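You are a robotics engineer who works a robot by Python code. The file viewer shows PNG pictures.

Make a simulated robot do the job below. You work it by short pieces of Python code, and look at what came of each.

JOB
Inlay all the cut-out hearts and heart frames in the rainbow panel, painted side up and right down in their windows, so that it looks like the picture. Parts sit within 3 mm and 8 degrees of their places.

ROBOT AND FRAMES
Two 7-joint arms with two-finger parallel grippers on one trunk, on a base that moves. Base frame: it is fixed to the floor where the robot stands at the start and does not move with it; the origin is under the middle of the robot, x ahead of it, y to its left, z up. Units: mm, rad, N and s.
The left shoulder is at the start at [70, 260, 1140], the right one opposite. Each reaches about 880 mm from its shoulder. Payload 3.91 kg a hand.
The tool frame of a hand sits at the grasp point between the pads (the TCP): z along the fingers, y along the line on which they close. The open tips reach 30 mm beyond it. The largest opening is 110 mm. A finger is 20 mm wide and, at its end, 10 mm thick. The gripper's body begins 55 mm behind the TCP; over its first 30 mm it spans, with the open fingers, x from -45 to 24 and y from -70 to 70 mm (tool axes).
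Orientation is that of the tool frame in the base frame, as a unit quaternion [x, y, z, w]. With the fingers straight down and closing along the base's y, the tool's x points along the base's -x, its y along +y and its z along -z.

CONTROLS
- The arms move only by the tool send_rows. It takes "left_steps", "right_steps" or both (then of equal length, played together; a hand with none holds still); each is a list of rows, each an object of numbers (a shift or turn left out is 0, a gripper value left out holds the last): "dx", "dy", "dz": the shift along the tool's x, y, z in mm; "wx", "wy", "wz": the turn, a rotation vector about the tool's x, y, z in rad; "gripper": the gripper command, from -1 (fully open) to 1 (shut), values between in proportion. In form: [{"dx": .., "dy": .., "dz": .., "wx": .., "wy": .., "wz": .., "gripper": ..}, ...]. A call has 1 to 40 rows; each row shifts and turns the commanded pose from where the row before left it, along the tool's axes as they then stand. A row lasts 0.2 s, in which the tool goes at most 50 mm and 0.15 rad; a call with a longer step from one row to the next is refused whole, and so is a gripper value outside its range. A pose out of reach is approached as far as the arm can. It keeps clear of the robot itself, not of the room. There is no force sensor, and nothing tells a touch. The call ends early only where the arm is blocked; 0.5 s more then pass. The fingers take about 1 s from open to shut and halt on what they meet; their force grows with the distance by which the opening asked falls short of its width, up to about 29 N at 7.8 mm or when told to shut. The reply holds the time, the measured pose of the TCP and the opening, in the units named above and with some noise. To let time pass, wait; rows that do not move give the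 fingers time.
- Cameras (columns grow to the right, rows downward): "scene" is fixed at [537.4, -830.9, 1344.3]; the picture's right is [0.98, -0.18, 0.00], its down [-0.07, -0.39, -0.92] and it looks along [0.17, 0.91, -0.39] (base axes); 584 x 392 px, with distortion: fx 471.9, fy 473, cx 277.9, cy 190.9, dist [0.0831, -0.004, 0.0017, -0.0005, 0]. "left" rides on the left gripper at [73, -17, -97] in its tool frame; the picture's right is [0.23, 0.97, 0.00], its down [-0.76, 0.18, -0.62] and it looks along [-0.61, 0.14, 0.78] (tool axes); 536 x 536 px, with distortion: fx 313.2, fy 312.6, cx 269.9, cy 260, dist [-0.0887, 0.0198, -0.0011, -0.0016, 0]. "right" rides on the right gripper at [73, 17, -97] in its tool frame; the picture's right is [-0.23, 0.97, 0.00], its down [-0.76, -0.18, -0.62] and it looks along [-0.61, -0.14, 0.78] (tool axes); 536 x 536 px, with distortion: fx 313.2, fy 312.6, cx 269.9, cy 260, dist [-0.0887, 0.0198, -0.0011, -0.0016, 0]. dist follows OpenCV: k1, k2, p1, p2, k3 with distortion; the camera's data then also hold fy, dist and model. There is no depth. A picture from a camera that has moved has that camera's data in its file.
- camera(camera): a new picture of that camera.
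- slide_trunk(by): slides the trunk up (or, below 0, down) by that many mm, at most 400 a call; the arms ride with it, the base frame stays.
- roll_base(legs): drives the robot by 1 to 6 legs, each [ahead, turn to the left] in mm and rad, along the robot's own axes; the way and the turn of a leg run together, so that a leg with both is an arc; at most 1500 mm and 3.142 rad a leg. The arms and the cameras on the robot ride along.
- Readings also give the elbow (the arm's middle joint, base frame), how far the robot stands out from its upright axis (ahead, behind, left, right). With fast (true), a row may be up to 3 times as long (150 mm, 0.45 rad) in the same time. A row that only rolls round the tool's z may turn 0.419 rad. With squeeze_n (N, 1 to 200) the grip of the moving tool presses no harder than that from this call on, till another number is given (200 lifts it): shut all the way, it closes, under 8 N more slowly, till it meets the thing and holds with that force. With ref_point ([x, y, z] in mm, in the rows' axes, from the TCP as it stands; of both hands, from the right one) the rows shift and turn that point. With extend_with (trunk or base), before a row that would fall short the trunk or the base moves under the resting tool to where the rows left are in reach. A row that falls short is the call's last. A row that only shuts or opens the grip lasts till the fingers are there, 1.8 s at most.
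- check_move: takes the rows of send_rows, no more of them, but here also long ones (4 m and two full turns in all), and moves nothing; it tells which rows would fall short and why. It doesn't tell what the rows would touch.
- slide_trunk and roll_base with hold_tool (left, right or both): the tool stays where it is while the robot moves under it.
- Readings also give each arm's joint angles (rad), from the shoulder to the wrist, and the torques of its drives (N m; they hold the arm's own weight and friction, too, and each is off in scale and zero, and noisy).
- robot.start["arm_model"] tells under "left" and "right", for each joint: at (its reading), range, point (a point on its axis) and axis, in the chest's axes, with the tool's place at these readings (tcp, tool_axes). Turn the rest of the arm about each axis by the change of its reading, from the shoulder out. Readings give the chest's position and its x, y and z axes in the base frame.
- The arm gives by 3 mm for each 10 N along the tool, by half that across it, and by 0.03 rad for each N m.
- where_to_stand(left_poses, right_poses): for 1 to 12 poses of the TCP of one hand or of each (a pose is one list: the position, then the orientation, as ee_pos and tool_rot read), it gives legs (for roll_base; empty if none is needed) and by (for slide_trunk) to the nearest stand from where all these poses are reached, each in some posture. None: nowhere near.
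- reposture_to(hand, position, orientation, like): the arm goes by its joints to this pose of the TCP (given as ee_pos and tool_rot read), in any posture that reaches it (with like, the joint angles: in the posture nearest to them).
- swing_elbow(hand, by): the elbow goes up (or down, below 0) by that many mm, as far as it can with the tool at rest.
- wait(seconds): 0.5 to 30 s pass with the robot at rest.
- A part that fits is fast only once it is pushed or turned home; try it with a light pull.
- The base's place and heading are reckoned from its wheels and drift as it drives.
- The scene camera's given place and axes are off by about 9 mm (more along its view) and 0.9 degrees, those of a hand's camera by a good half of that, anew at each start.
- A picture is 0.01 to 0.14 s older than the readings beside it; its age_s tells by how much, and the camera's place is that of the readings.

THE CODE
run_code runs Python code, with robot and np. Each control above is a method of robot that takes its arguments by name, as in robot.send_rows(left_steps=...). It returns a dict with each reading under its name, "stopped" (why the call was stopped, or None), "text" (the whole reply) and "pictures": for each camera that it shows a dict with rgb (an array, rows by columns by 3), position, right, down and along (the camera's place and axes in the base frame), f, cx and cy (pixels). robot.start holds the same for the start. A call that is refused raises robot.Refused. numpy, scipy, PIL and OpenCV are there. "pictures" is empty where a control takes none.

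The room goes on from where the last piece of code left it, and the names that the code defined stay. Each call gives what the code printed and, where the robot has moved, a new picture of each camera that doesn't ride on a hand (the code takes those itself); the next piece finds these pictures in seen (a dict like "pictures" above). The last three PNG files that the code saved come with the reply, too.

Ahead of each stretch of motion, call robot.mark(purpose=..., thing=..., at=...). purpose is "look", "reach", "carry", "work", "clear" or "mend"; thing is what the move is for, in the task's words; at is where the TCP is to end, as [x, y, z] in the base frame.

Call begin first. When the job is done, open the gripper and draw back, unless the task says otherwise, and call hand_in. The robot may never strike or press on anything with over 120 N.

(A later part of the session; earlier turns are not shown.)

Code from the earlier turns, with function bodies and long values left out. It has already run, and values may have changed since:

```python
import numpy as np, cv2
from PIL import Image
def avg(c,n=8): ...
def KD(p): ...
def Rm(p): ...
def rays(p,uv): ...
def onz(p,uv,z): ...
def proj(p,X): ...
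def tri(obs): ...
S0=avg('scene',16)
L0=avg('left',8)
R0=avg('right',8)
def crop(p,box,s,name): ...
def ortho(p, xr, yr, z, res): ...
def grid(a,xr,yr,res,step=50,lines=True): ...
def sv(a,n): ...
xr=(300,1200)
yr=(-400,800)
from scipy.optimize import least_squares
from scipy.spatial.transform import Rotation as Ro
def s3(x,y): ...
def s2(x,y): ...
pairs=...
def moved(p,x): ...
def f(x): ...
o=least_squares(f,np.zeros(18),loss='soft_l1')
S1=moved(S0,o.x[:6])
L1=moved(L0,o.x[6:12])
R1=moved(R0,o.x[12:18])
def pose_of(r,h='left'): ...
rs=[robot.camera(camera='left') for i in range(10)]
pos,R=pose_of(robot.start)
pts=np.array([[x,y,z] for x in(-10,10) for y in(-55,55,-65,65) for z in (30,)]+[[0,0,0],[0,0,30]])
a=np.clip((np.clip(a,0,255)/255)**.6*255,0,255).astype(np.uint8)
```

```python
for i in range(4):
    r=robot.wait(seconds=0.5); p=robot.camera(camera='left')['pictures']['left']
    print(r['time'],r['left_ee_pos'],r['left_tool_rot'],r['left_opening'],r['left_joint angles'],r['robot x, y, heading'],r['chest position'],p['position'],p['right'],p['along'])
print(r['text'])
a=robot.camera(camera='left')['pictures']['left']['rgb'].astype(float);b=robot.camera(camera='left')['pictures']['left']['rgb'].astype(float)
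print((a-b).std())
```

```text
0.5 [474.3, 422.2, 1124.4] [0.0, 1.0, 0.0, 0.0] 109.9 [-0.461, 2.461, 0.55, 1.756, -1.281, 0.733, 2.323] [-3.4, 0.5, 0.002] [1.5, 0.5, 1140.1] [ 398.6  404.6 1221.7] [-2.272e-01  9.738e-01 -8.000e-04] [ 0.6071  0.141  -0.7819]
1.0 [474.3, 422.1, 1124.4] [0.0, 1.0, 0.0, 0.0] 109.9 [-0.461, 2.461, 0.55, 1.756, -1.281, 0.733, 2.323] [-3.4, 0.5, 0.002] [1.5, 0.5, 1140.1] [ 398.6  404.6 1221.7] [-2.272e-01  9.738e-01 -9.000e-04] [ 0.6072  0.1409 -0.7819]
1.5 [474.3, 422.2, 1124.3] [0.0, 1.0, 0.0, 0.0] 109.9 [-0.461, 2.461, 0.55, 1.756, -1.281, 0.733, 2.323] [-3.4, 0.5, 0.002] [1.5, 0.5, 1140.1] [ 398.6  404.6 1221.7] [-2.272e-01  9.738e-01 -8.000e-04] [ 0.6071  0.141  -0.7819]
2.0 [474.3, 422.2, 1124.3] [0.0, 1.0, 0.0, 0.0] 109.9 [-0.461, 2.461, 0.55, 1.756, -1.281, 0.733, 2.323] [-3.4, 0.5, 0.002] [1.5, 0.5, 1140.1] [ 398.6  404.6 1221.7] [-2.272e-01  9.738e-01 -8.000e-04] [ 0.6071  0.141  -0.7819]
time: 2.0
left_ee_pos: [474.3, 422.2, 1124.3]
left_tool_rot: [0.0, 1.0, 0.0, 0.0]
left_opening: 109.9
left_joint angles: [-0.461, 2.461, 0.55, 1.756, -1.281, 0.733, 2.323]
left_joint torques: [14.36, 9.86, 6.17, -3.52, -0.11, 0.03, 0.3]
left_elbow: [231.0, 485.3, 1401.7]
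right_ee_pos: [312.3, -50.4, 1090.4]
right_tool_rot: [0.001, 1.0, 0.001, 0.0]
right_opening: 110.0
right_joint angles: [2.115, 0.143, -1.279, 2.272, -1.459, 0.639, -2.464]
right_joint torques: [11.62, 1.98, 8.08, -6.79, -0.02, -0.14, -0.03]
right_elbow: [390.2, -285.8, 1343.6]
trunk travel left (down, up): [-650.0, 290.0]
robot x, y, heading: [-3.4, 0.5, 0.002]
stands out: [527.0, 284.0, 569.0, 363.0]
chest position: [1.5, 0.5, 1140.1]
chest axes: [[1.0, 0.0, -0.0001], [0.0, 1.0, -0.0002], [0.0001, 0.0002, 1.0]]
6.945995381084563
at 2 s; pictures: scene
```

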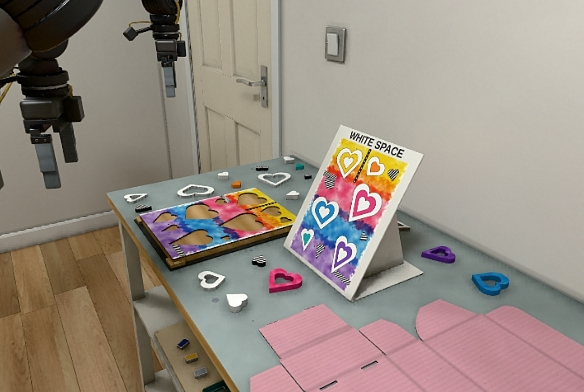

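```python
AM=robot.start['arm_model']
def fk(q,h='left',full=False):
    m=AM[h]; R=np.eye(3); t=np.zeros(3); P=[];A=[]
    for i in range(7):
        p=R@np.array(m['point'][i])+t; a=R@np.array(m['axis'][i]); a/=np.linalg.norm(a)
        P.append(p);A.append(a)
        Q=cv2.Rodrigues(a*(q[i]-m['at'][i]))[0]
        R=Q@R; t=Q@(t-p)+p
    tcp=R@np.array(m['tcp'])+t; Rt=R@np.array(m['tool_axes']).T
    return (tcp,Rt,np.array(P),np.array(A)) if full else (tcp,Rt)
RT0=np.diag([-1.,1,-1])
def Rz(a): return np.array([[np.cos(a),-np.sin(a),0],[np.sin(a),np.cos(a),0],[0,0,1]])
def Ryaw(deg): return Rz(np.radians(deg))@RT0
def yaw_of(R): return np.degrees(np.arctan2(-R[1,0],-R[0,0]))
def ik(p,R,q0,h='left',w=0.02,elb=0):
    lo,hi=np.array(AM[h]['range']).T
    q0=np.clip(q0,lo+1e-3,hi-1e-3)
    def f(q):
        t,Rt,P,A=fk(q,h,True)
        return np.r_[t-p,200*Ro.from_matrix(Rt@R.T).as_rotvec(),w*(q-q0),elb*(400-P[3][2])]
    o=least_squares(f,q0,bounds=(lo,hi))
    return o.x,np.linalg.norm(o.fun[:6])
for q in ([0]*7,[0,1.57,0,0,0,0,0],[1.57,0,0,1.57,0,0,0]):
    t,Rt,P,A=fk(q,'left',True);print(P.round(),t.round(),A.round(2),Rt.round(2))
q0=np.array(AM['left']['at'])
for p,y in [((510,430,830),-82),((530,265,845),39),((530,265,845),-141),((650,185,845),10),((450,245,845),30),((530,-20,830),0),((350,420,830),0)]:
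    q,e=ik(np.array(p)-[0,0,1140],Ryaw(y),q0,w=.3);print(p,y,q.round(2),round(e,1),fk(q,'left',True)[2][3].round())
```

```text
[[  70.  188.    0.]
 [  70.  260.    0.]
 [  70.  260. -113.]
 [ 101.  260. -378.]
 [  70.  260. -610.]
 [  70.  260. -688.]
 [  70.  260. -743.]] [  70.  260. -878.] [[ 0. -1. -0.]
 [ 1.  0.  0.]
 [-0. -0.  1.]
 [ 0. -1. -0.]
 [ 1.  0.  0.]
 [ 0. -1. -0.]
 [-0. -0.  1.]] [[-1.  0.  0.]
 [ 0.  1.  0.]
 [-0.  0. -1.]]
[[  70.  188.    0.]
 [  70.  260.    0.]
 [  70.  374.    0.]
 [ 101.  638.   -0.]
 [  70.  871.   -0.]
 [  70.  948.   -0.]
 [  70. 1003.   -0.]] [  70. 1138.   -0.] [[ 0. -1. -0.]
 [ 1.  0.  0.]
 [ 0. -1.  0.]
 [ 0. -0. -1.]
 [ 1.  0.  0.]
 [ 0. -0. -1.]
 [ 0. -1.  0.]] [[-1. -0. -0.]
 [-0.  0.  1.]
 [-0.  1. -0.]]
[[ 70. 188.   0.]
 [ 70. 260.   0.]
 [183. 260.   0.]
 [448. 260.  31.]
 [480. 260. 263.]
 [480. 260. 340.]
 [480. 260. 395.]] [480. 260. 530.] [[ 0. -1. -0.]
 [ 0. -0.  1.]
 [-1.  0.  0.]
 [-0. -1. -0.]
 [-1.  0.  0.]
 [-0. -1. -0.]
 [-0.  0. -1.]] [[ 1.  0.  0.]
 [-0.  1. -0.]
 [-0.  0.  1.]]
(510, 430, 830) -82 [-1.06  2.46  0.38  1.74 -0.68  0.26  1.07] 0.0 [346. 491. 121.]
(530, 265, 845) 39 [-1.15  2.57  0.74  1.69 -0.87  0.39  3.  ] 83.8 [379. 449. 113.]
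(530, 265, 845) -141 [-1.15  2.57  0.75  1.87 -0.83  0.15  0.33] 26.6 [379. 448. 113.]
(650, 185, 845) 10 [-1.15  2.57  0.79  1.73 -0.63  0.17  2.92] 113.6 [380. 448. 114.]
(450, 245, 845) 30 [-1.15  2.46  0.74  2.   -0.8   0.19  3.  ] 82.8 [359. 483. 104.]
(530, -20, 830) 0 [-1.15  2.57  0.9   2.1  -0.49  0.01  3.  ] 201.0 [380. 446. 117.]
(350, 420, 830) 0 [-0.94  2.11  0.43  2.3  -0.93 -0.12  2.61] 0.0 [252. 579.  98.]
at 2 s; pictures: none, as the robot has not moved
```

```python
TH=np.radians(21.2)
def uv2xy(u,v): return (Rz(TH)@[u,v,0])[:2]
def xy2uv(x,y): return (Rz(-TH)@[x,y,0])[:2]
def mkrows(p0,R0_,wps):
    rows=[]
    for w in wps:
        p,R=np.array(w[0],float),w[1]
        d=R0_.T@(p-p0); a=Ro.from_matrix(R0_.T@R).as_rotvec()
        row=dict(dx=d[0],dy=d[1],dz=d[2],wx=a[0],wy=a[1],wz=a[2]); row={k:float(v) for k,v in row.items()}
        if len(w)>2 and w[2] is not None: row['gripper']=float(w[2])
        rows.append(row); p0,R0_=p,R
    return rows
pos,R=pose_of(robot.start)
def virt(stand,u,v,z,psi):
    bu,bv,ph=stand
    d=Rz(-np.radians(ph))@[u-bu,v-bv,0]
    return (np.array([d[0],d[1],z]),Ryaw(psi-ph))
st=(130,-160,-90)
seq=[(630,227,900,-150),(585,60,900,-180),(490,85,900,-180),(490,-212,900,-200),(720,-10,900,-180),(865,179,900,-180),(970,-230,900,-120),(949,-510,900,-120)]
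wps=[virt(st,*s) for s in seq]
print([w[0].round() for w in wps])
r=robot.check_move(left_steps=mkrows(pos,R,wps));print(r)
```

```text
[array([-387.,  500.,  900.]), array([-220.,  455.,  900.]), array([-245.,  360.,  900.]), array([ 52., 360., 900.]), array([-150.,  590.,  900.]), array([-339.,  735.,  900.]), array([ 70., 840., 900.]), array([350., 819., 900.])]
{'stopped': None, 'text': 'left hand would fall short: row 1, 2, 3, 4, 5, 6, 7 (row 1: joint 2, 4 at its end (1 is at the shoulder); short by 668.0 mm and 0.785 rad; another posture of the arm reaches the last pose; with extend_with the robot looks for a place from which the rows are in reach)', 'left hand would fall short': 'row 1, 2, 3, 4, 5, 6, 7 (row 1: joint 2, 4 at its end (1 is at the shoulder); short by 668.0 mm and 0.785 rad; another posture of the arm reaches the last pose; with extend_with the robot looks for a place from which the rows are in reach)', 'pictures': {}}
at 2 s; pictures: scene
```

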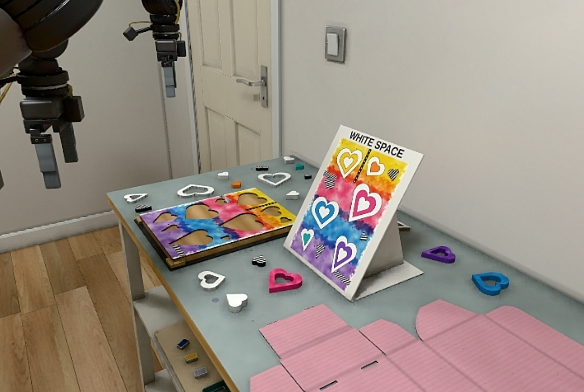

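```python
m=AM['left']; t0,Rt0,P0,A0=fk(np.zeros(7),'left',True)
print(P0.round(1),t0.round(1))
SH=P0[1].copy(); L1_=np.linalg.norm(P0[3]-SH); L2_=np.linalg.norm(P0[4]-P0[3]); L3_=np.linalg.norm(P0[5]-P0[4]); L4_=np.linalg.norm(t0-P0[5])
a1=np.arctan2(P0[3][0]-SH[0],SH[2]-P0[3][2]); a2=np.arctan2(P0[3][0]-P0[4][0],P0[3][2]-P0[4][2])
print(L1_,L2_,L3_,L4_,a1,a2)
LO,HI=np.array(m['range']).T
def nz(v): return v/np.linalg.norm(v)
def aik(p,R,sw):
    # p in chest frame; sw swivel (0: elbow up, + : elbow to the left of the reach direction)
    z=R[:,2]; W=p-L4_*z; l=nz(W-SH)
    for it in range(60):
        P5=W-L3_*l; d=np.linalg.norm(P5-SH); e=(P5-SH)/d
        ok=abs(L1_-L2_)<d<L1_+L2_
        dd=np.clip(d,abs(L1_-L2_)+1,L1_+L2_-1)
        up=nz(np.array([0,0,1.])-e*e[2]); lf=np.cross(up,e); n=np.cos(sw)*up+np.sin(sw)*lf
        al=np.arccos((L1_**2+dd*dd-L2_**2)/(2*L1_*dd)); be=np.arccos((L2_**2+dd*dd-L1_**2)/(2*L2_*dd))
        E=SH+L1_*(np.cos(al)*e+np.sin(al)*n)
        ua=np.cos(al+a1)*e+np.sin(al+a1)*n; fa=np.cos(be+a2)*e-np.sin(be+a2)*n
        a4=np.cross(n,e); a5=np.cross(a4,fa)
        l2=z-a5*(z@a5); l2=nz(l2); 
        if l2@fa<0: l2=-l2
        if np.linalg.norm(l2-l)<1e-4: break
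        l=nz(l+l2)
    if not ok: return []
    out=[]
    Ru=np.c_[np.cross(-a4,-ua),-a4,-ua]
    for br in (0,1):
        j2=np.arcsin(ua[1]); j1=np.arctan2(ua[0],-ua[2])
        if br: j2=np.pi-j2; j1=j1+np.pi
        j1=(j1+2.2)%(2*np.pi)-2.2
        Q=Ro.from_rotvec([0,-j1,0]).as_matrix()@Ro.from_rotvec([j2,0,0]).as_matrix()
        M=Q.T@Ru; j3=np.arctan2(M[1,0],M[0,0]); j4=al+be+a1+a2
        Rf=Ru@Ro.from_rotvec([0,-j4,0]).as_matrix()
        e3=Ro.from_matrix(Rf.T@R@RT0).as_euler('XYZ')
        c=[np.array([j1,j2,j3,j4,e3[0],-e3[1],e3[2]]),np.array([j1,j2,j3,j4,(e3[0]+2*np.pi)%(2*np.pi)-np.pi,-((np.pi-e3[1]+np.pi)%(2*np.pi)-np.pi),(e3[2]+2*np.pi)%(2*np.pi)-np.pi])]
        for q in c:
            if np.all(q[:6]>LO[:6])&np.all(q[:6]<HI[:6]): out.append((br,q,np.array([SH,E,P5,W])))
    return out
t,Rt=fk(np.array(m['at']))
for sw in np.arange(0.5,1,.05):
    for br,q,PP in aik(t,Rt,sw): print(round(sw,2),br,q.round(2),np.linalg.norm(fk(q)[0]-t).round(1))
```

```text
[[ 6.980e+01  1.876e+02  1.000e-01]
 [ 6.980e+01  2.600e+02  1.000e-01]
 [ 6.980e+01  2.601e+02 -1.134e+02]
 [ 1.009e+02  2.601e+02 -3.783e+02]
 [ 6.990e+01  2.601e+02 -6.104e+02]
 [ 6.980e+01  2.601e+02 -6.879e+02]
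 [ 6.980e+01  2.601e+02 -7.429e+02]] [  69.9  260.1 -877.9]
379.667146255407 234.1740805469299 77.5069674287416 189.99999934204416 0.08186938006802864 0.132781220070552
0.8 1 [-0.39  2.55  0.36  1.78 -1.07  0.79  2.39] 0.2
0.85 1 [-0.41  2.53  0.41  1.78 -1.13  0.78  2.37] 0.2
0.9 1 [-0.43  2.5   0.46  1.77 -1.19  0.76  2.35] 0.2
0.95 1 [-0.45  2.48  0.52  1.76 -1.25  0.74  2.33] 0.2
at 2 s; pictures: none, as the robot has not moved
```

```python
# stand board samples in table coords
bs=np.array([[690+145*s,v,800+261*s] for s in np.linspace(0,1,14) for v in np.linspace(-412,-176,25)])
def segd(A,B,X):
    t=np.clip((X-A)@(B-A)/((B-A)@(B-A)),0,1); return np.linalg.norm(A+t[:,None]*(B-A)-X,axis=1).min()
def scan(stand,zc,u,v,z,psi=180):
    p,R=virt(stand,u,v,z,psi); p=p-[0,0,zc]; res={0:[],1:[]}
    for sw in range(-110,111,10):
        for br,q,PP in aik(p,R,np.radians(sw)):
            Wd=PP@Rz(np.radians(stand[2])).T+[stand[0],stand[1],zc]
            c=min(segd(Wd[i],Wd[i+1],bs) for i in range(3))
            res[br].append((sw,c,q))
    s=''
    for br in (0,1):
        if res[br]:
            b=max(res[br],key=lambda a:a[1]); sws=[a[0] for a in res[br]]
            c0=[round(a[1]) for a in res[br] if a[0]==0]
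            s+=f' | br{br} sw {min(sws)}..{max(sws)}({len(sws)}) clr {b[1]:.0f}@{b[0]} c0 {c0}'
        else: s+=f' | br{br} none'
    return s
T={'Jout':(965,-215),'purple':(943,-389),'blue':(949,-510),'hid':(897,-37),'Aout':(865,179),'Fout':(630,227),'Hout':(480,269),'Bout':(490,-212),'coreE':(501,-311),'pink':(613,-299),'wH':(490,85),'wJ':(520,-60),'wA':(725,90),'wC':(740,-80),'farcore':(996,295),'teal':(984,220)}
for st,zc in [((135,-250,-90),1200),((135,-250,-60),1200),((135,-350,-60),1250),((135,100,-60),1140)]:
    print(st,zc)
    for k,(u,v) in T.items(): print('  ',k,scan(st,zc,u,v,840))
```

```text
(135, -250, -90) 1200
   Jout  | br0 sw -90..-40(6) clr 91@-50 c0 [] | br1 sw -50..90(15) clr 91@-50 c0 [85]
   purple  | br0 sw -90..90(11) clr 85@-50 c0 [77] | br1 sw -40..90(14) clr 87@50 c0 [77]
   blue  | br0 sw -90..90(14) clr 119@-90 c0 [104] | br1 sw -20..50(8) clr 106@20 c0 [104]
   hid  | br0 sw -90..-80(2) clr 85@-80 c0 [] | br1 sw -90..90(12) clr 147@90 c0 []
   Aout  | br0 none | br1 none
   Fout  | br0 none | br1 sw -90..-40(6) clr 338@-40 c0 []
   Hout  | br0 none | br1 none
   Bout  | br0 none | br1 none
   coreE  | br0 none | br1 none
   pink  | br0 none | br1 none
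   wH  | br0 none | br1 sw -80..-50(4) clr 325@-50 c0 []
   wJ  | br0 none | br1 sw -80..-60(3) clr 210@-60 c0 []
   wA  | br0 none | br1 sw -90..-50(5) clr 221@-50 c0 []
   wC  | br0 none | br1 sw 10..30(3) clr 118@10 c0 []
   farcore  | br0 none | br1 none
   teal  | br0 none | br1 none
(135, -250, -60) 1200
   Jout  | br0 sw -90..90(12) clr 92@-40 c0 [] | br1 sw 0..40(5) clr 93@40 c0 [88]
   purple  | br0 sw -90..90(12) clr 79@60 c0 [] | br1 none
   blue  | br0 none | br1 none
   hid  | br0 sw -110..110(15) clr 155@110 c0 [139] | br1 sw -30..110(14) clr 155@110 c0 [139]
   Aout  | br0 sw -90..-30(7) clr 277@-30 c0 [] | br1 sw -50..90(15) clr 329@90 c0 [306]
   Fout  | br0 sw -70..110(2) clr 430@110 c0 [] | br1 sw -70..50(7) clr 435@40 c0 [430]
   Hout  | br0 none | br1 sw -80..-60(3) clr 385@-60 c0 []
   Bout  | br0 none | br1 none
   coreE  | br0 none | br1 none
   pink  | br0 sw -70..70(7) clr 179@-70 c0 [] | br1 sw 10..40(4) clr 179@10 c0 []
   wH  | br0 none | br1 sw -70..-70(1) clr 280@-70 c0 []
   wJ  | br0 none | br1 none
   wA  | br0 sw -80..-30(6) clr 271@-30 c0 [] | br1 sw -50..80(14) clr 278@-20 c0 [278]
   wC  | br0 sw -80..10(10) clr 118@-60 c0 [118] | br1 sw -40..80(13) clr 118@-40 c0 [118]
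   farcore  | br0 none | br1 none
   teal  | br0 none | br1 none
(135, -350, -60) 1250
   Jout  | br0 sw -110..110(16) clr 96@-50 c0 [] | br1 none
   purple  | br0 sw -100..100(14) clr 90@60 c0 [] | br1 none
   blue  | br0 sw -70..70(8) clr 101@40 c0 [] | br1 none
   hid  | br0 sw -100..100(14) clr 155@100 c0 [129] | br1 sw -20..100(13) clr 155@100 c0 [129]
   Aout  | br0 none | br1 none
   Fout  | br0 sw -100..-80(3) clr 292@-80 c0 [] | br1 sw -100..90(13) clr 435@70 c0 []
   Hout  | br0 sw -100..-90(2) clr 369@-90 c0 [] | br1 sw -100..-40(7) clr 423@-40 c0 []
   Bout  | br0 none | br1 none
   coreE  | br0 none | br1 none
   pink  | br0 sw -70..70(7) clr 174@-70 c0 [] | br1 sw 20..30(2) clr 169@20 c0 []
   wH  | br0 sw -80..100(3) clr 388@100 c0 [] | br1 sw -90..-60(4) clr 303@-60 c0 []
   wJ  | br0 sw -50..-50(1) clr 240@-50 c0 [] | br1 sw -50..40(3) clr 285@30 c0 []
   wA  | br0 sw -90..-50(5) clr 231@-50 c0 [] | br1 sw -50..90(15) clr 278@60 c0 [278]
   wC  | br0 sw -110..110(11) clr 118@-60 c0 [] | br1 sw -40..90(14) clr 118@-40 c0 [118]
   farcore  | br0 none | br1 none
   teal  | br0 none | br1 none
(135, 100, -60) 1140
   Jout  | br0 none | br1 none
   purple  | br0 none | br1 none
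   blue  | br0 none | br1 none
   hid  | br0 sw -100..100(12) clr 155@100 c0 [] | br1 sw 0..50(6) clr 153@0 c0 [153]
   Aout  | br0 sw -80..30(12) clr 356@-10 c0 [355] | br1 sw -40..80(13) clr 356@-10 c0 [355]
   Fout  | br0 none | br1 none
   Hout  | br0 none | br1 none
   Bout  | br0 sw 40..80(5) clr 287@40 c0 [] | br1 none
   coreE  | br0 sw 30..80(6) clr 277@30 c0 [] | br1 none
   pink  | br0 sw 40..80(5) clr 179@40 c0 [] | br1 none
   wH  | br0 none | br1 none
   wJ  | br0 none | br1 none
   wA  | br0 sw -80..-10(8) clr 278@-30 c0 [] | br1 sw 0..80(9) clr 278@0 c0 [278]
   wC  | br0 sw -80..80(9) clr 118@-80 c0 [] | br1 sw 30..60(4) clr 118@30 c0 []
   farcore  | br0 sw -70..70(11) clr 456@60 c0 [449] | br1 sw -30..50(9) clr 454@50 c0 [449]
   teal  | br0 sw -110..110(15) clr 424@100 c0 [397] | br1 sw -30..60(10) clr 398@60 c0 [397]
at 2 s; pictures: none, as the robot has not moved
```

```python
def scan0(x,y,z,psi=0,zc=1140,R=None):
    out=[]
    for sw in range(-20,121,10):
        for br,q,PP in aik(np.array([x,y,z-zc],float),Ryaw(psi) if R is None else R,np.radians(sw)):
            if br==0: out.append((sw,q))
    return out
for k,(x,y) in dict(Fout=(505,440),Hout=(350,425),narrow=(385,345),Bout=(533,-20),C=(640,29),orange=(632,461),wH=(445,245),wI=(458,195),wF=(527,262),wB=(703,245),wC=(728,190)).items():
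    o=scan0(x,y,835); print(k,[s for s,q in o],[ (s,q.round(2).tolist()) for s,q in o if s in(60,)])
Rl=Rz(np.radians(-18))@Ro.from_rotvec([0,-np.radians(20),0]).as_matrix()@RT0
print(Rl.round(2))
for s,q in scan0(610,300,1070,R=Rl): print(s,q.round(2))
```

```text
Fout [50, 60, 70, 80] [(60, [1.92, 0.89, -2.33, 1.71, -1.06, 0.16, 2.35])]
Hout [70, 80] []
narrow [60, 70, 80] [(60, [1.97, 0.87, -2.36, 2.29, -1.05, -0.1, 2.86])]
Bout [30, 40, 50, 60, 70, 80] [(60, [1.74, -0.14, -2.05, 1.34, -1.12, 0.28, 3.06])]
C [30, 40, 50, 60, 70] [(60, [1.62, -0.22, -2.09, 0.64, -1.28, 0.44, 2.49])]
orange [40, 50, 60, 70, 80, 100] [(60, [1.69, 0.6, -2.16, 0.9, -1.21, 0.39, 1.92])]
wH [40, 50, 60, 70, 80] [(60, [1.87, 0.56, -2.21, 2.11, -1.04, -0.01, 3.03])]
wI [40, 50, 60, 70, 80] [(60, [1.84, 0.43, -2.16, 2.04, -1.04, 0.02, 3.11])]
wF [40, 50, 60, 70, 80] [(60, [1.83, 0.53, -2.19, 1.77, -1.06, 0.13, 2.77])]
wB [40, 120] []
wC [] []
[[-0.89  0.31  0.33]
 [ 0.29  0.95 -0.11]
 [-0.34  0.   -0.94]]
50 [ 2.41  0.54 -2.47  1.7  -0.81  0.4   2.39]
60 [ 2.33  0.61 -2.28  1.67 -0.99  0.35  2.32]
70 [ 2.23  0.66 -2.08  1.65 -1.16  0.29  2.26]
80 [ 2.11  0.69 -1.86  1.62 -1.32  0.22  2.21]
at 2 s; pictures: none, as the robot has not moved
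```

```python
def rng(l):
    l=sorted(set(l)); 
    if not l: return '-'
    seg=[];a=b=l[0]
    for x in l[1:]:
        if x==b+10: b=x
        else: seg.append((a,b));a=b=x
    seg.append((a,b)); return ','.join(f'{a//10}:{b//10}' for a,b in seg)
for zc in (1140,1260,1380):
    print('zc',zc)
    for az in (-45,-20,0,20,40,60,80,100,120,140):
        s=f'{az:4d}'
        for d in (200,300,400,500,560,600,640,665):
            p=np.array([70+d*np.cos(np.radians(az)),260+d*np.sin(np.radians(az)),840-zc]);r={0:[],1:[]}
            for sw in range(-110,111,10):
                for br,q,PP in aik(p,RT0,np.radians(sw)):
                    if abs(q[5])<1.45: r[br].append(sw)
            s+=f' {d}[{rng(r[0])}|{rng(r[1])}]'
        print(s)
```

```text
zc 1140
 -45 200[-|-] 300[3:8|-] 400[3:8|-] 500[4:8|-] 560[7:8,10:10|-] 600[-|-] 640[-|-] 665[-|-]
 -20 200[-|-] 300[3:8|-] 400[3:8|-] 500[3:8|-] 560[3:8,10:10|-] 600[3:8,10:10|-] 640[-|-] 665[-|-]
   0 200[-|-] 300[5:8|-] 400[5:8|-] 500[-4:-4,4:8|-] 560[-8:-4,4:8,10:10|-] 600[-10:-10,-8:-4,4:8,10:10|-] 640[-|-] 665[-|-]
  20 200[-|-] 300[-8:-3,6:8|3:6] 400[-8:-3,6:8|3:6] 500[-8:-3,5:8|3:4] 560[-10:-10,-8:-3,5:8,10:10|-] 600[-10:-10,-8:-3,4:8,10:10|-] 640[-|-] 665[-|-]
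  40 200[-|-] 300[-8:-2,8:8|1:7] 400[-8:-2,7:8|1:7] 500[-8:-2,6:8|0:6] 560[-10:-10,-8:-2,6:8,10:10|0:5] 600[-10:-10,-8:-3,5:8,10:10|0:2] 640[-3:-3|-] 665[-|-]
  60 200[-|-] 300[-8:3|-2:8] 400[-8:3|-2:8] 500[-8:1|-4:8] 560[-10:-10,-8:0,7:8,10:10|-3:7] 600[-10:-10,-8:-1,6:8,10:10|-2:5] 640[-3:-2|0:1] 665[-|-]
  80 200[-|-] 300[-8:0|-5:8] 400[-8:0|-5:8] 500[-8:0|-5:8] 560[-10:-10,-8:1,10:10|-5:8,10:10] 600[-10:-10,-8:2,10:10|-4:8,10:10] 640[-3:2|-3:3] 665[-1:0|-1:1]
 100 200[-|-] 300[-8:-3|-6:8] 400[-8:-3|-6:8] 500[-8:-3|-6:8] 560[-10:-10,-8:-4,10:10|-6:8,10:10] 600[-10:-10,-8:-5,10:10|-7:8,10:10] 640[-11:-11,11:11|-2:3,11:11] 665[-|0:1]
 120 200[-|-] 300[-8:-6|-7:2] 400[-8:-6|-7:2] 500[-8:-8|-8:-8,-1:5] 560[-|-10:-10,-8:-7,0:8] 600[-|-10:-10,-8:-6,1:8,10:10] 640[-|-11:-11,2:3,11:11] 665[-|-]
 140 200[-|-] 300[-|-8:-8] 400[-|-8:-7] 500[-|-8:-6] 560[-10:-10|-10:-10,-8:-6] 600[-10:-10|-10:-10,-8:-5] 640[-11:-11|-11:-11,3:3] 665[-|-]
zc 1260
 -45 200[5:7|-] 300[4:8|-] 400[4:9|-] 500[6:9,11:11|-] 560[-|-] 600[-|-] 640[-|-] 665[-|-]
 -20 200[5:7|-] 300[4:8|-] 400[4:9|-] 500[4:9|-] 560[4:10|-] 600[4:7|-] 640[-|-] 665[-|-]
   0 200[5:7|-] 300[5:8|-] 400[4:9|-] 500[-5:-4,4:9|-] 560[-10:-4,4:10|-] 600[-7:-4,4:7|-] 640[-|-] 665[-|-]
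  20 200[-7:-5,5:7|-] 300[-8:-4,5:8|-] 400[-9:-4,5:9|-] 500[-9:-4,4:9|-] 560[-10:-4,4:10|-] 600[-7:-4,4:7|-] 640[-|-] 665[-|-]
  40 200[-7:-5,5:7|-] 300[-8:-4,5:8|-] 400[-9:-3,5:9|-] 500[-11:-11,-9:-3,5:9,11:11|-] 560[-10:-4,4:10|-] 600[-7:-4,4:7|-] 640[-|-] 665[-|-]
  60 200[-7:-5,5:7|-] 300[-8:-3,7:8|-1:6] 400[-9:-2,7:9|-1:6] 500[-11:-11,-9:-3,6:9,11:11|0:4] 560[-10:-3,5:10|-] 600[-7:-4,4:7|-] 640[-|-] 665[-|-]
  80 200[-7:-4,-1:1,7:7|-1:4] 300[-8:1|-2:8] 400[-9:1,9:9|-3:9] 500[-11:-11,-9:1,8:9,11:11|-2:9,11:11] 560[-10:2,6:10|-1:5,10:10] 600[3:7|-] 640[1:1|-] 665[-|-]
 100 200[-4:-2|-3:1,4:7] 300[-8:-2|-4:8] 400[-9:-3|-4:9] 500[-11:-11,-9:-3,11:11|-4:9,11:11] 560[-10:-10,-5:-4,9:10|-4:10] 600[-7:-4,6:7|-7:-3] 640[-1:1|-1:-1] 665[-|-]
 120 200[-5:-5|-] 300[-6:-5|-5:-5,3:4] 400[-6:-6|2:4] 500[-7:-7,11:11|-7:-6,3:6] 560[-9:-7|-10:-5,3:10] 600[-7:-7|-7:-4,4:7] 640[-|-] 665[-|-]
 140 200[-7:-6|-7:-5] 300[-8:-7|-8:-5] 400[-9:-8|-9:-5] 500[-9:-8,11:11|-11:-11,-9:-5] 560[-10:-9|-10:-4] 600[-|-7:-4,7:7] 640[-|-] 665[-|-]
zc 1380
 -45 200[6:9|-] 300[5:10|-] 400[5:11|-] 500[7:11|-] 560[-|-] 600[-|-] 640[-|-] 665[-|-]
 -20 200[5:9|-] 300[5:10|-] 400[5:11|-] 500[4:11|-] 560[5:5|-] 600[-|-] 640[-|-] 665[-|-]
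   0 200[4:9|-] 300[4:10|-] 400[-4:-4,4:11|-] 500[-11:-4,4:11|-] 560[-5:-4,4:5|-] 600[-|-] 640[-|-] 665[-|-]
  20 200[-6:-5,4:9|-] 300[-8:-5,4:10|-] 400[-11:-5,4:11|-] 500[-11:-4,4:11|-] 560[-5:-5,3:5|-] 600[-|-] 640[-|-] 665[-|-]
  40 200[-9:-6,3:9|-] 300[-10:-5,4:10|-] 400[-11:-5,4:11|-] 500[-11:-5,3:11|-] 560[-5:-5,3:5|-] 600[-|-] 640[-|-] 665[-|-]
  60 200[-9:-7,2:9|5:5] 300[-10:-6,3:10|-] 400[-11:-5,3:11|-] 500[-11:-6,3:11|-] 560[2:5|-] 600[-|-] 640[-|-] 665[-|-]
  80 200[-9:-8,0:9|2:2] 300[-10:-7,1:10|2:2,10:10] 400[-11:-7,2:11|2:2,10:11] 500[-11:-8,1:11|4:4,11:11] 560[-1:5|-] 600[-|-] 640[-|-] 665[-|-]
 100 200[-2:2,5:9|-1:0] 300[-10:-10,-2:-1,7:10|-1:-1,7:7] 400[-11:-10,-2:-2,7:11|7:9] 500[-11:-11,-3:0,4:11|-2:-1,8:11] 560[-5:5|-5:1] 600[-|-] 640[-|-] 665[-|-]
 120 200[-5:-2,7:9|-3:-2] 300[-5:-3,8:10|-4:-3] 400[-6:-4,8:11|-5:-3,5:5] 500[-8:-3,7:11|-9:-3,6:8] 560[-5:-1,3:5|-5:-2] 600[-|-] 640[-|-] 665[-|-]
 140 200[-8:-3,7:9|-6:-3] 300[-8:-5,8:10|-8:-4] 400[-9:-5,9:11|-11:-4] 500[-10:-6,9:11|-11:-3] 560[-5:-4|-5:-3] 600[-|-] 640[-|-] 665[-|-]
at 2 s; pictures: none, as the robot has not moved
```

```python
for px in [(560,232),(600,272),(330,432),(400,352)]:
    print(px,[ (z,xy2uv(*onz(R1,s2(*px),z)[0][:2]).round().tolist()) for z in (0,100,200,430)])
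TT=dict(Fout=(505,440),Hout=(350,425),narrow=(385,345),Bout=(533,-20),C=(640,29),orange=(632,461),Aout=(742,480),c1=(778,352),c2=(599,535),D=(722,585),pink=(680,-57),cE=(580,-108),wH=(445,245),wI=(458,195),wF=(527,262),wJ=(505,130),wB=(703,245),wC=(728,190))
for bx,zc in [(90,1200),(120,1220),(120,1260)]:
    print(bx,zc,{k:rng([s for s,q in scan0(x-bx,y,838,zc=zc)]) for k,(x,y) in TT.items()})
```

```text
(560, 232) [(0, [461.0, -247.0]), (100, [440.0, -236.0]), (200, [419.0, -225.0]), (430, [370.0, -200.0])]
(600, 272) [(0, [563.0, -225.0]), (100, [533.0, -216.0]), (200, [503.0, -207.0]), (430, [435.0, -186.0])]
(330, 432) [(0, [522.0, -890.0]), (100, [495.0, -825.0]), (200, [469.0, -760.0]), (430, [409.0, -611.0])]
(400, 352) [(0, [471.0, -638.0]), (100, [449.0, -594.0]), (200, [427.0, -550.0]), (430, [376.0, -450.0])]
90 1200 {'Fout': '6:8', 'Hout': '6:8', 'narrow': '5:7', 'Bout': '3:9,11:11', 'C': '3:9', 'orange': '5:9,11:11', 'Aout': '4:5', 'c1': '4:4', 'c2': '5:9,11:11', 'D': '-', 'pink': '4:6', 'cE': '6:9,12:12', 'wH': '5:8', 'wI': '4:8', 'wF': '5:8', 'wJ': '4:8', 'wB': '4:9,12:12', 'wC': '4:9,11:11'}
120 1220 {'Fout': '6:8', 'Hout': '6:7', 'narrow': '5:5', 'Bout': '3:11', 'C': '4:9', 'orange': '5:9', 'Aout': '4:11', 'c1': '4:12', 'c2': '5:9', 'D': '4:4', 'pink': '4:10', 'cE': '6:9', 'wH': '5:8', 'wI': '4:8', 'wF': '5:8', 'wJ': '4:8', 'wB': '4:9,11:12', 'wC': '4:9,11:12'}
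120 1260 {'Fout': '5:9', 'Hout': '5:8', 'narrow': '5:7', 'Bout': '3:9', 'C': '4:10,12:12', 'orange': '5:9,11:11', 'Aout': '4:8', 'c1': '4:8', 'c2': '5:9,12:12', 'D': '3:3', 'pink': '4:12', 'cE': '6:10', 'wH': '5:8', 'wI': '4:8', 'wF': '5:10', 'wJ': '4:9', 'wB': '4:10', 'wC': '4:10'}
at 2 s; pictures: none, as the robot has not moved
```

```python
VIEWS=[]; LAST={}
def upd(r):
    LAST.update({k:v for k,v in r.items() if k not in('pictures',)})
    if r['stopped']: print('STOPPED',r['stopped'])
    return r
def look(h='left',n=8,tag=''):
    p=avg(h,n); p['hand']=h; p['tag']=tag; p['tcp'],p['R']=pose_of(LAST,h); p['open']=LAST[h+'_opening']; p['base']=LAST['robot x, y, heading']; p['q']=LAST[h+'_joint angles']; p['stand']=STAND
    VIEWS.append(p); return p
def st(h='left'):
    p,R=pose_of(LAST,h); print(h,'t',LAST['time'],'pos',p,'yaw %.1f'%yaw_of(R),'z-axis',R[:,2].round(3),'open',LAST[h+'_opening'],'q',LAST[h+'_joint angles'],'elbow',LAST[h+'_elbow'],'chest',LAST['chest position'])
STAND=0; upd(r if 'time' in r else robot.start); look(tag='start')
robot.mark(purpose='reach',thing='white heart frame',at=[630,330,1090])
upd(robot.roll_base(legs=[[120,0]])); STAND=1; st(); print(LAST['robot x, y, heading']); look(tag='rolled')
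upd(robot.slide_trunk(by=110)); st(); look(tag='trunk')
ch=np.array(LAST['chest position'])
sol=[q for br,q,PP in aik(np.array([630,330,1090.])-ch,Rl,np.radians(65)) if br==0];print(sol)
```

```text
left t 3.7 pos [ 593.4  423.9 1122.8] yaw 0.1 z-axis [-0.002 -0.    -1.   ] open 109.9 q [-0.461, 2.461, 0.55, 1.756, -1.281, 0.733, 2.323] elbow [348.2, 485.0, 1399.7] chest [121.3, 1.1, 1139.8]
[112.8, -6.1, 0.001]
left t 5.6 pos [ 590.9  423.3 1234.3] yaw 0.1 z-axis [-0.002 -0.002 -1.   ] open 109.9 q [-0.457, 2.466, 0.546, 1.751, -1.285, 0.74, 2.318] elbow [344.2, 486.3, 1507.2] chest [118.6, 1.2, 1246.1]
[array([ 2.32628913,  0.84171108, -2.34824296,  2.11749821, -0.94670504,
        0.05501243,  2.447679  ])]
at 6 s; pictures: scene
```

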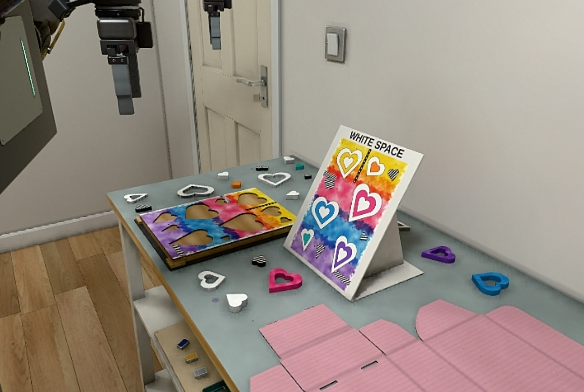

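```python
print(LAST['stands out'])
try:
    upd(robot.reposture_to(hand='left',position=[630,330,1090],orientation=Ro.from_matrix(Rl).as_quat().tolist(),like=sol[0].tolist())); st()
    V=look(tag='look1'); crop(V,(0,0,536,340),3,'a.png')
    xr=(600,1150);yr=(-150,700)
    sv(grid(ortho(V,xr,yr,806,0.55),xr,yr,0.55,100,False),'b.png')
except robot.Refused as e: print(e)
```

```text
[528.0, 284.0, 568.0, 363.0]
left t 11.4 pos [ 630.9  330.7 1089.5] yaw -18.0 z-axis [ 0.322 -0.105 -0.941] open 109.9 q [2.271, 0.864, -2.272, 2.115, -0.998, 0.037, 2.438] elbow [403.8, 535.1, 1406.4] chest [120.4, 0.5, 1250.3]
at 11 s; pictures: scene, a.png, b.png
```

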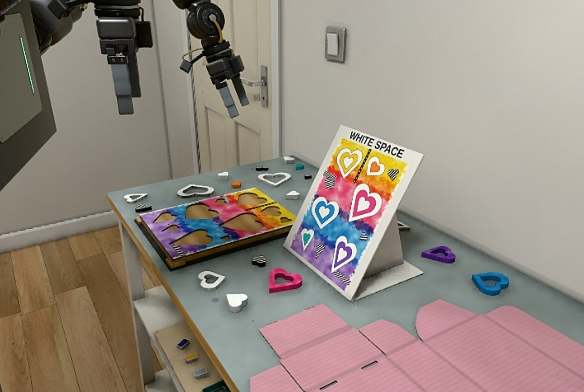

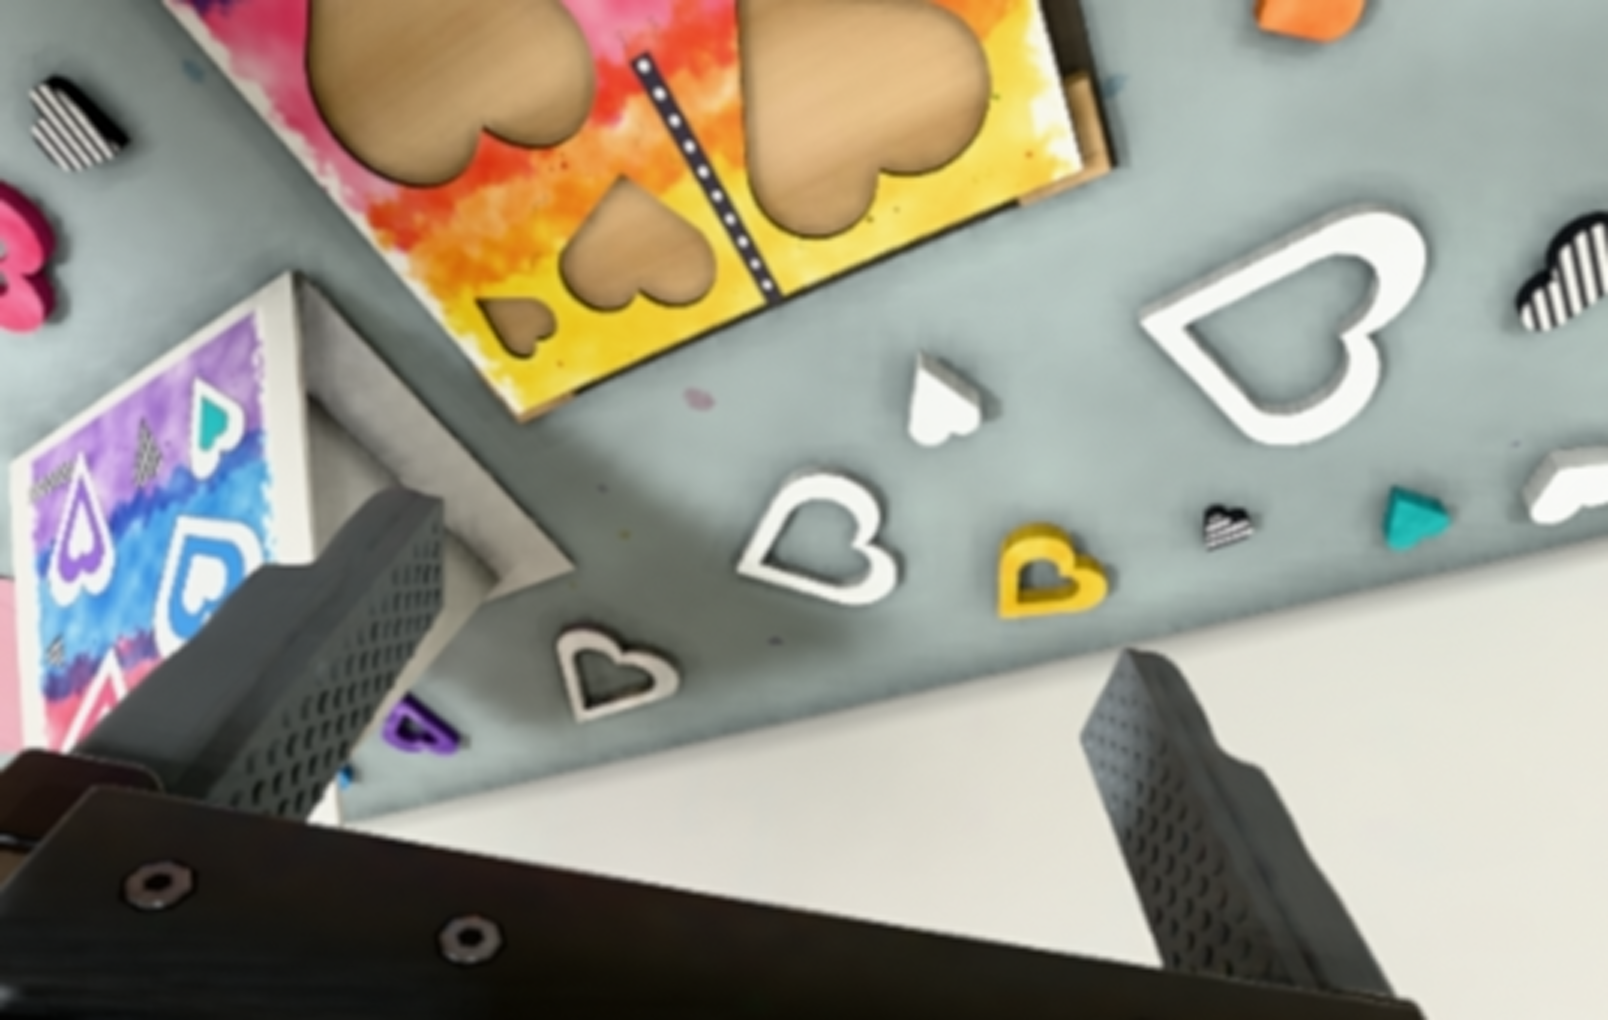

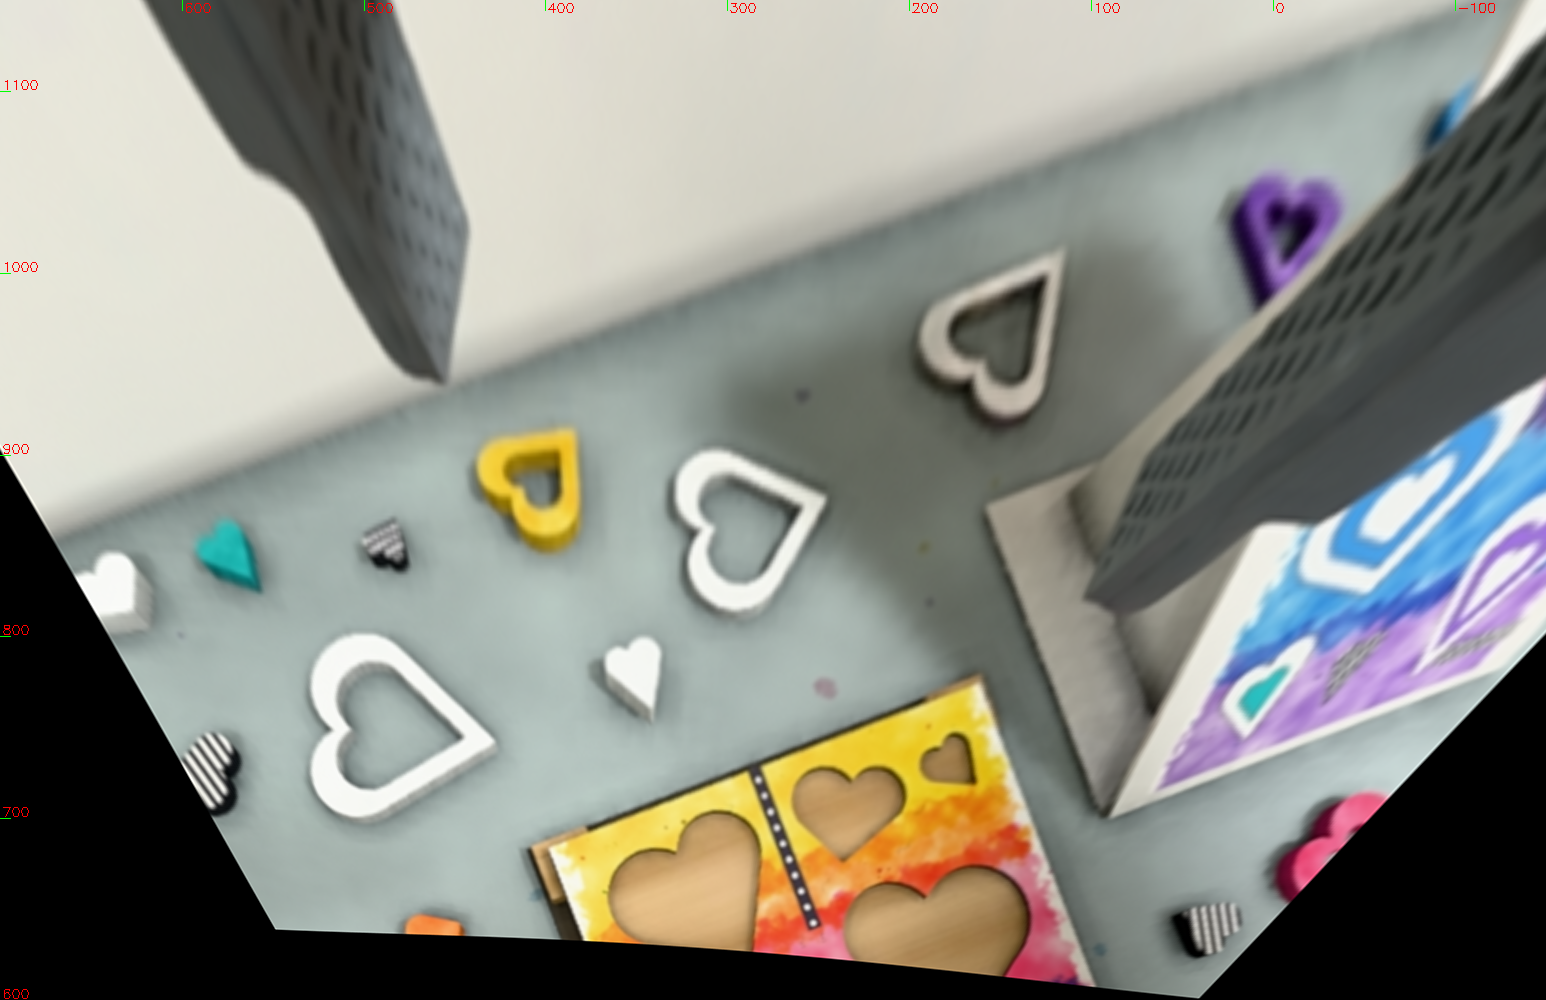

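```python
from scipy.spatial.transform import Slerp
def rel(p): return (p['R'].T@(p['position']-p['tcp'])).round(2),(Rm(p)@p['R']).round(4)
for p in VIEWS: print(p['tag'],rel(p)[0],rel(p)[1].ravel())
def gval(op): return float(np.clip(1-op/55.,-1,1))
def plan(p0,R0_,wps,vmax=44.,wmax=0.14,acc=22.,blend=30.,vend=None):
    # wps: list of (p,R); returns poses per row on a rounded path with eased speed
    Ps=[np.array(p0,float)]+[np.array(w[0],float) for w in wps]; Rs=[R0_]+[w[1] for w in wps]
    sl=[max(np.linalg.norm(Ps[i+1]-Ps[i]),Ro.from_matrix(Rs[i].T@Rs[i+1]).magnitude()*vmax/wmax,1e-3) for i in range(len(wps))]
    S=np.r_[0,np.cumsum(sl)]; Lt=S[-1]; slp=Slerp(S,Ro.from_matrix(np.array(Rs)))
    n=1
    while True:
        v=np.array([min(vmax,acc*(i+.7),(vend or acc)*(n-i-.3)) for i in range(n)])
        if v.sum()>=Lt: break
        n+=1
    s=np.cumsum(v*Lt/v.sum()); out=[]; Pa=np.array(Ps)
    for x in s:
        x=min(x,Lt); hw=min(blend,x,Lt-x) if len(wps)>1 else 0
        xs=np.linspace(x-hw,x+hw,9)
        out.append((np.array([np.interp(xs,S,Pa[:,k]).mean() for k in range(3)]),slp(np.clip(xs,0,Lt)).mean().as_matrix()))
    return out
def go(h,wps,op=None,opat=0,check=True,dry=False,**kw):
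    p0,R0_=cur(h); send={k:kw.pop(k) for k in list(kw) if k in('squeeze_n','extend_with')}
    rows=mkrows(p0,R0_,plan(p0,R0_,wps,**kw))
    if op is not None: rows[min(opat,len(rows)-1)]['gripper']=gval(op)
    if check or dry:
        t=robot.check_move(**{h+'_steps':rows[:40]})['text']
        if dry: print(len(rows),t); return 'short' not in t
        if 'would fall short' in t and 'none' not in t.lower()[:60]: raise Exception(t)
    for i in range(0,len(rows),40):
        r=upd(robot.send_rows(**{h+'_steps':rows[i:i+40]},**send))
        if r['stopped']: raise Exception(r['text'])
    return r
def cur(h): return pose_of(LAST,h)
go('left',[((540,400,985),Ryaw(-70))],dry=True)
```

```text
start [ 75.7 -17.5 -97.4] [ 2.272e-01  9.739e-01  8.000e-04 -7.614e-01  1.781e-01 -6.233e-01
 -6.072e-01  1.410e-01  7.820e-01]
rolled [ 73.33 -16.75 -97.95] [ 2.288e-01  9.735e-01 -2.000e-04 -7.619e-01  1.789e-01 -6.225e-01
 -6.059e-01  1.426e-01  7.826e-01]
trunk [ 73.33 -17.04 -95.42] [ 0.2302  0.9731 -0.0015 -0.7602  0.1789 -0.6245 -0.6075  0.1449  0.781 ]
look1 [ 75.32 -17.13 -97.41] [ 2.267e-01  9.740e-01 -1.000e-04 -7.603e-01  1.770e-01 -6.250e-01
 -6.087e-01  1.417e-01  7.806e-01]
9 every row is in reach
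at 11 s; pictures: scene
```

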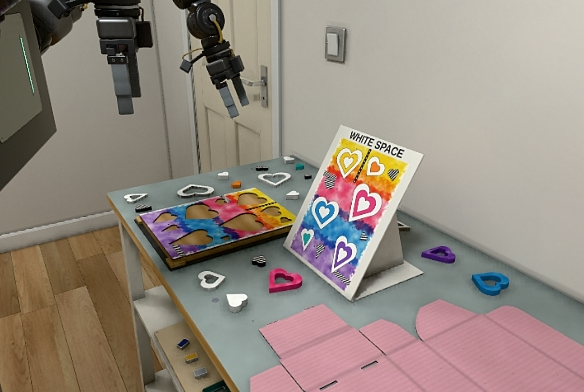

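```python
def go(h,wps,op=None,opat=0,dry=False,**kw):
    p0,R0_=cur(h); send={k:kw.pop(k) for k in list(kw) if k in('squeeze_n','extend_with')}
    rows=mkrows(p0,R0_,plan(p0,R0_,wps,**kw))
    if op is not None: rows[min(opat,len(rows)-1)]['gripper']=gval(op)
    t=robot.check_move(**{h+'_steps':rows[:40]})['text']
    if dry: print(len(rows),t); return 'every row' in t
    if 'every row' not in t and 'extend_with' not in send: raise Exception(t)
    for i in range(0,len(rows),40):
        r=upd(robot.send_rows(**{h+'_steps':rows[i:i+40]},**send))
        if r['stopped']: raise Exception(r['text'])
    return r
robot.mark(purpose='reach',thing='white heart frame',at=[505,436,832])
go('left',[((540,390,985),Ryaw(-75))],op=104); st(); V=look(tag='mid'); crop(V,(0,0,536,340),3,'a.png')
go('left',[((505,436,890),Ryaw(-129))]); st(); V=look(tag='hovF'); crop(V,(0,0,536,340),3,'b.png')
for p in VIEWS[-2:]: print(p['tag'],rel(p)[0],rel(p)[1].ravel())
```

```text
left t 13.8 pos [537.6 387.4 985. ] yaw -74.9 z-axis [ 0.    -0.003 -1.   ] open 104.1 q [2.011, 0.988, -2.22, 2.149, -1.21, 0.051, 1.353] elbow [402.6, 564.5, 1333.3] chest [120.2, 0.4, 1250.5]
left t 16.1 pos [506.8 437.2 889.7] yaw -129.1 z-axis [ 0.004 -0.003 -1.   ] open 104.1 q [1.709, 1.148, -2.162, 2.063, -1.126, -0.166, 0.173] elbow [365.0, 597.9, 1261.4] chest [118.8, 0.1, 1252.4]
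mid [ 74.36 -16.34 -95.9 ] [ 0.2272  0.9738 -0.0032 -0.7613  0.1756 -0.6241 -0.6072  0.1443  0.7813]
hovF [ 73.11 -19.63 -96.98] [ 0.2231  0.9748 -0.0012 -0.7637  0.1741 -0.6217 -0.6058  0.1396  0.7833]
at 16 s; pictures: scene, a.png, b.png
```

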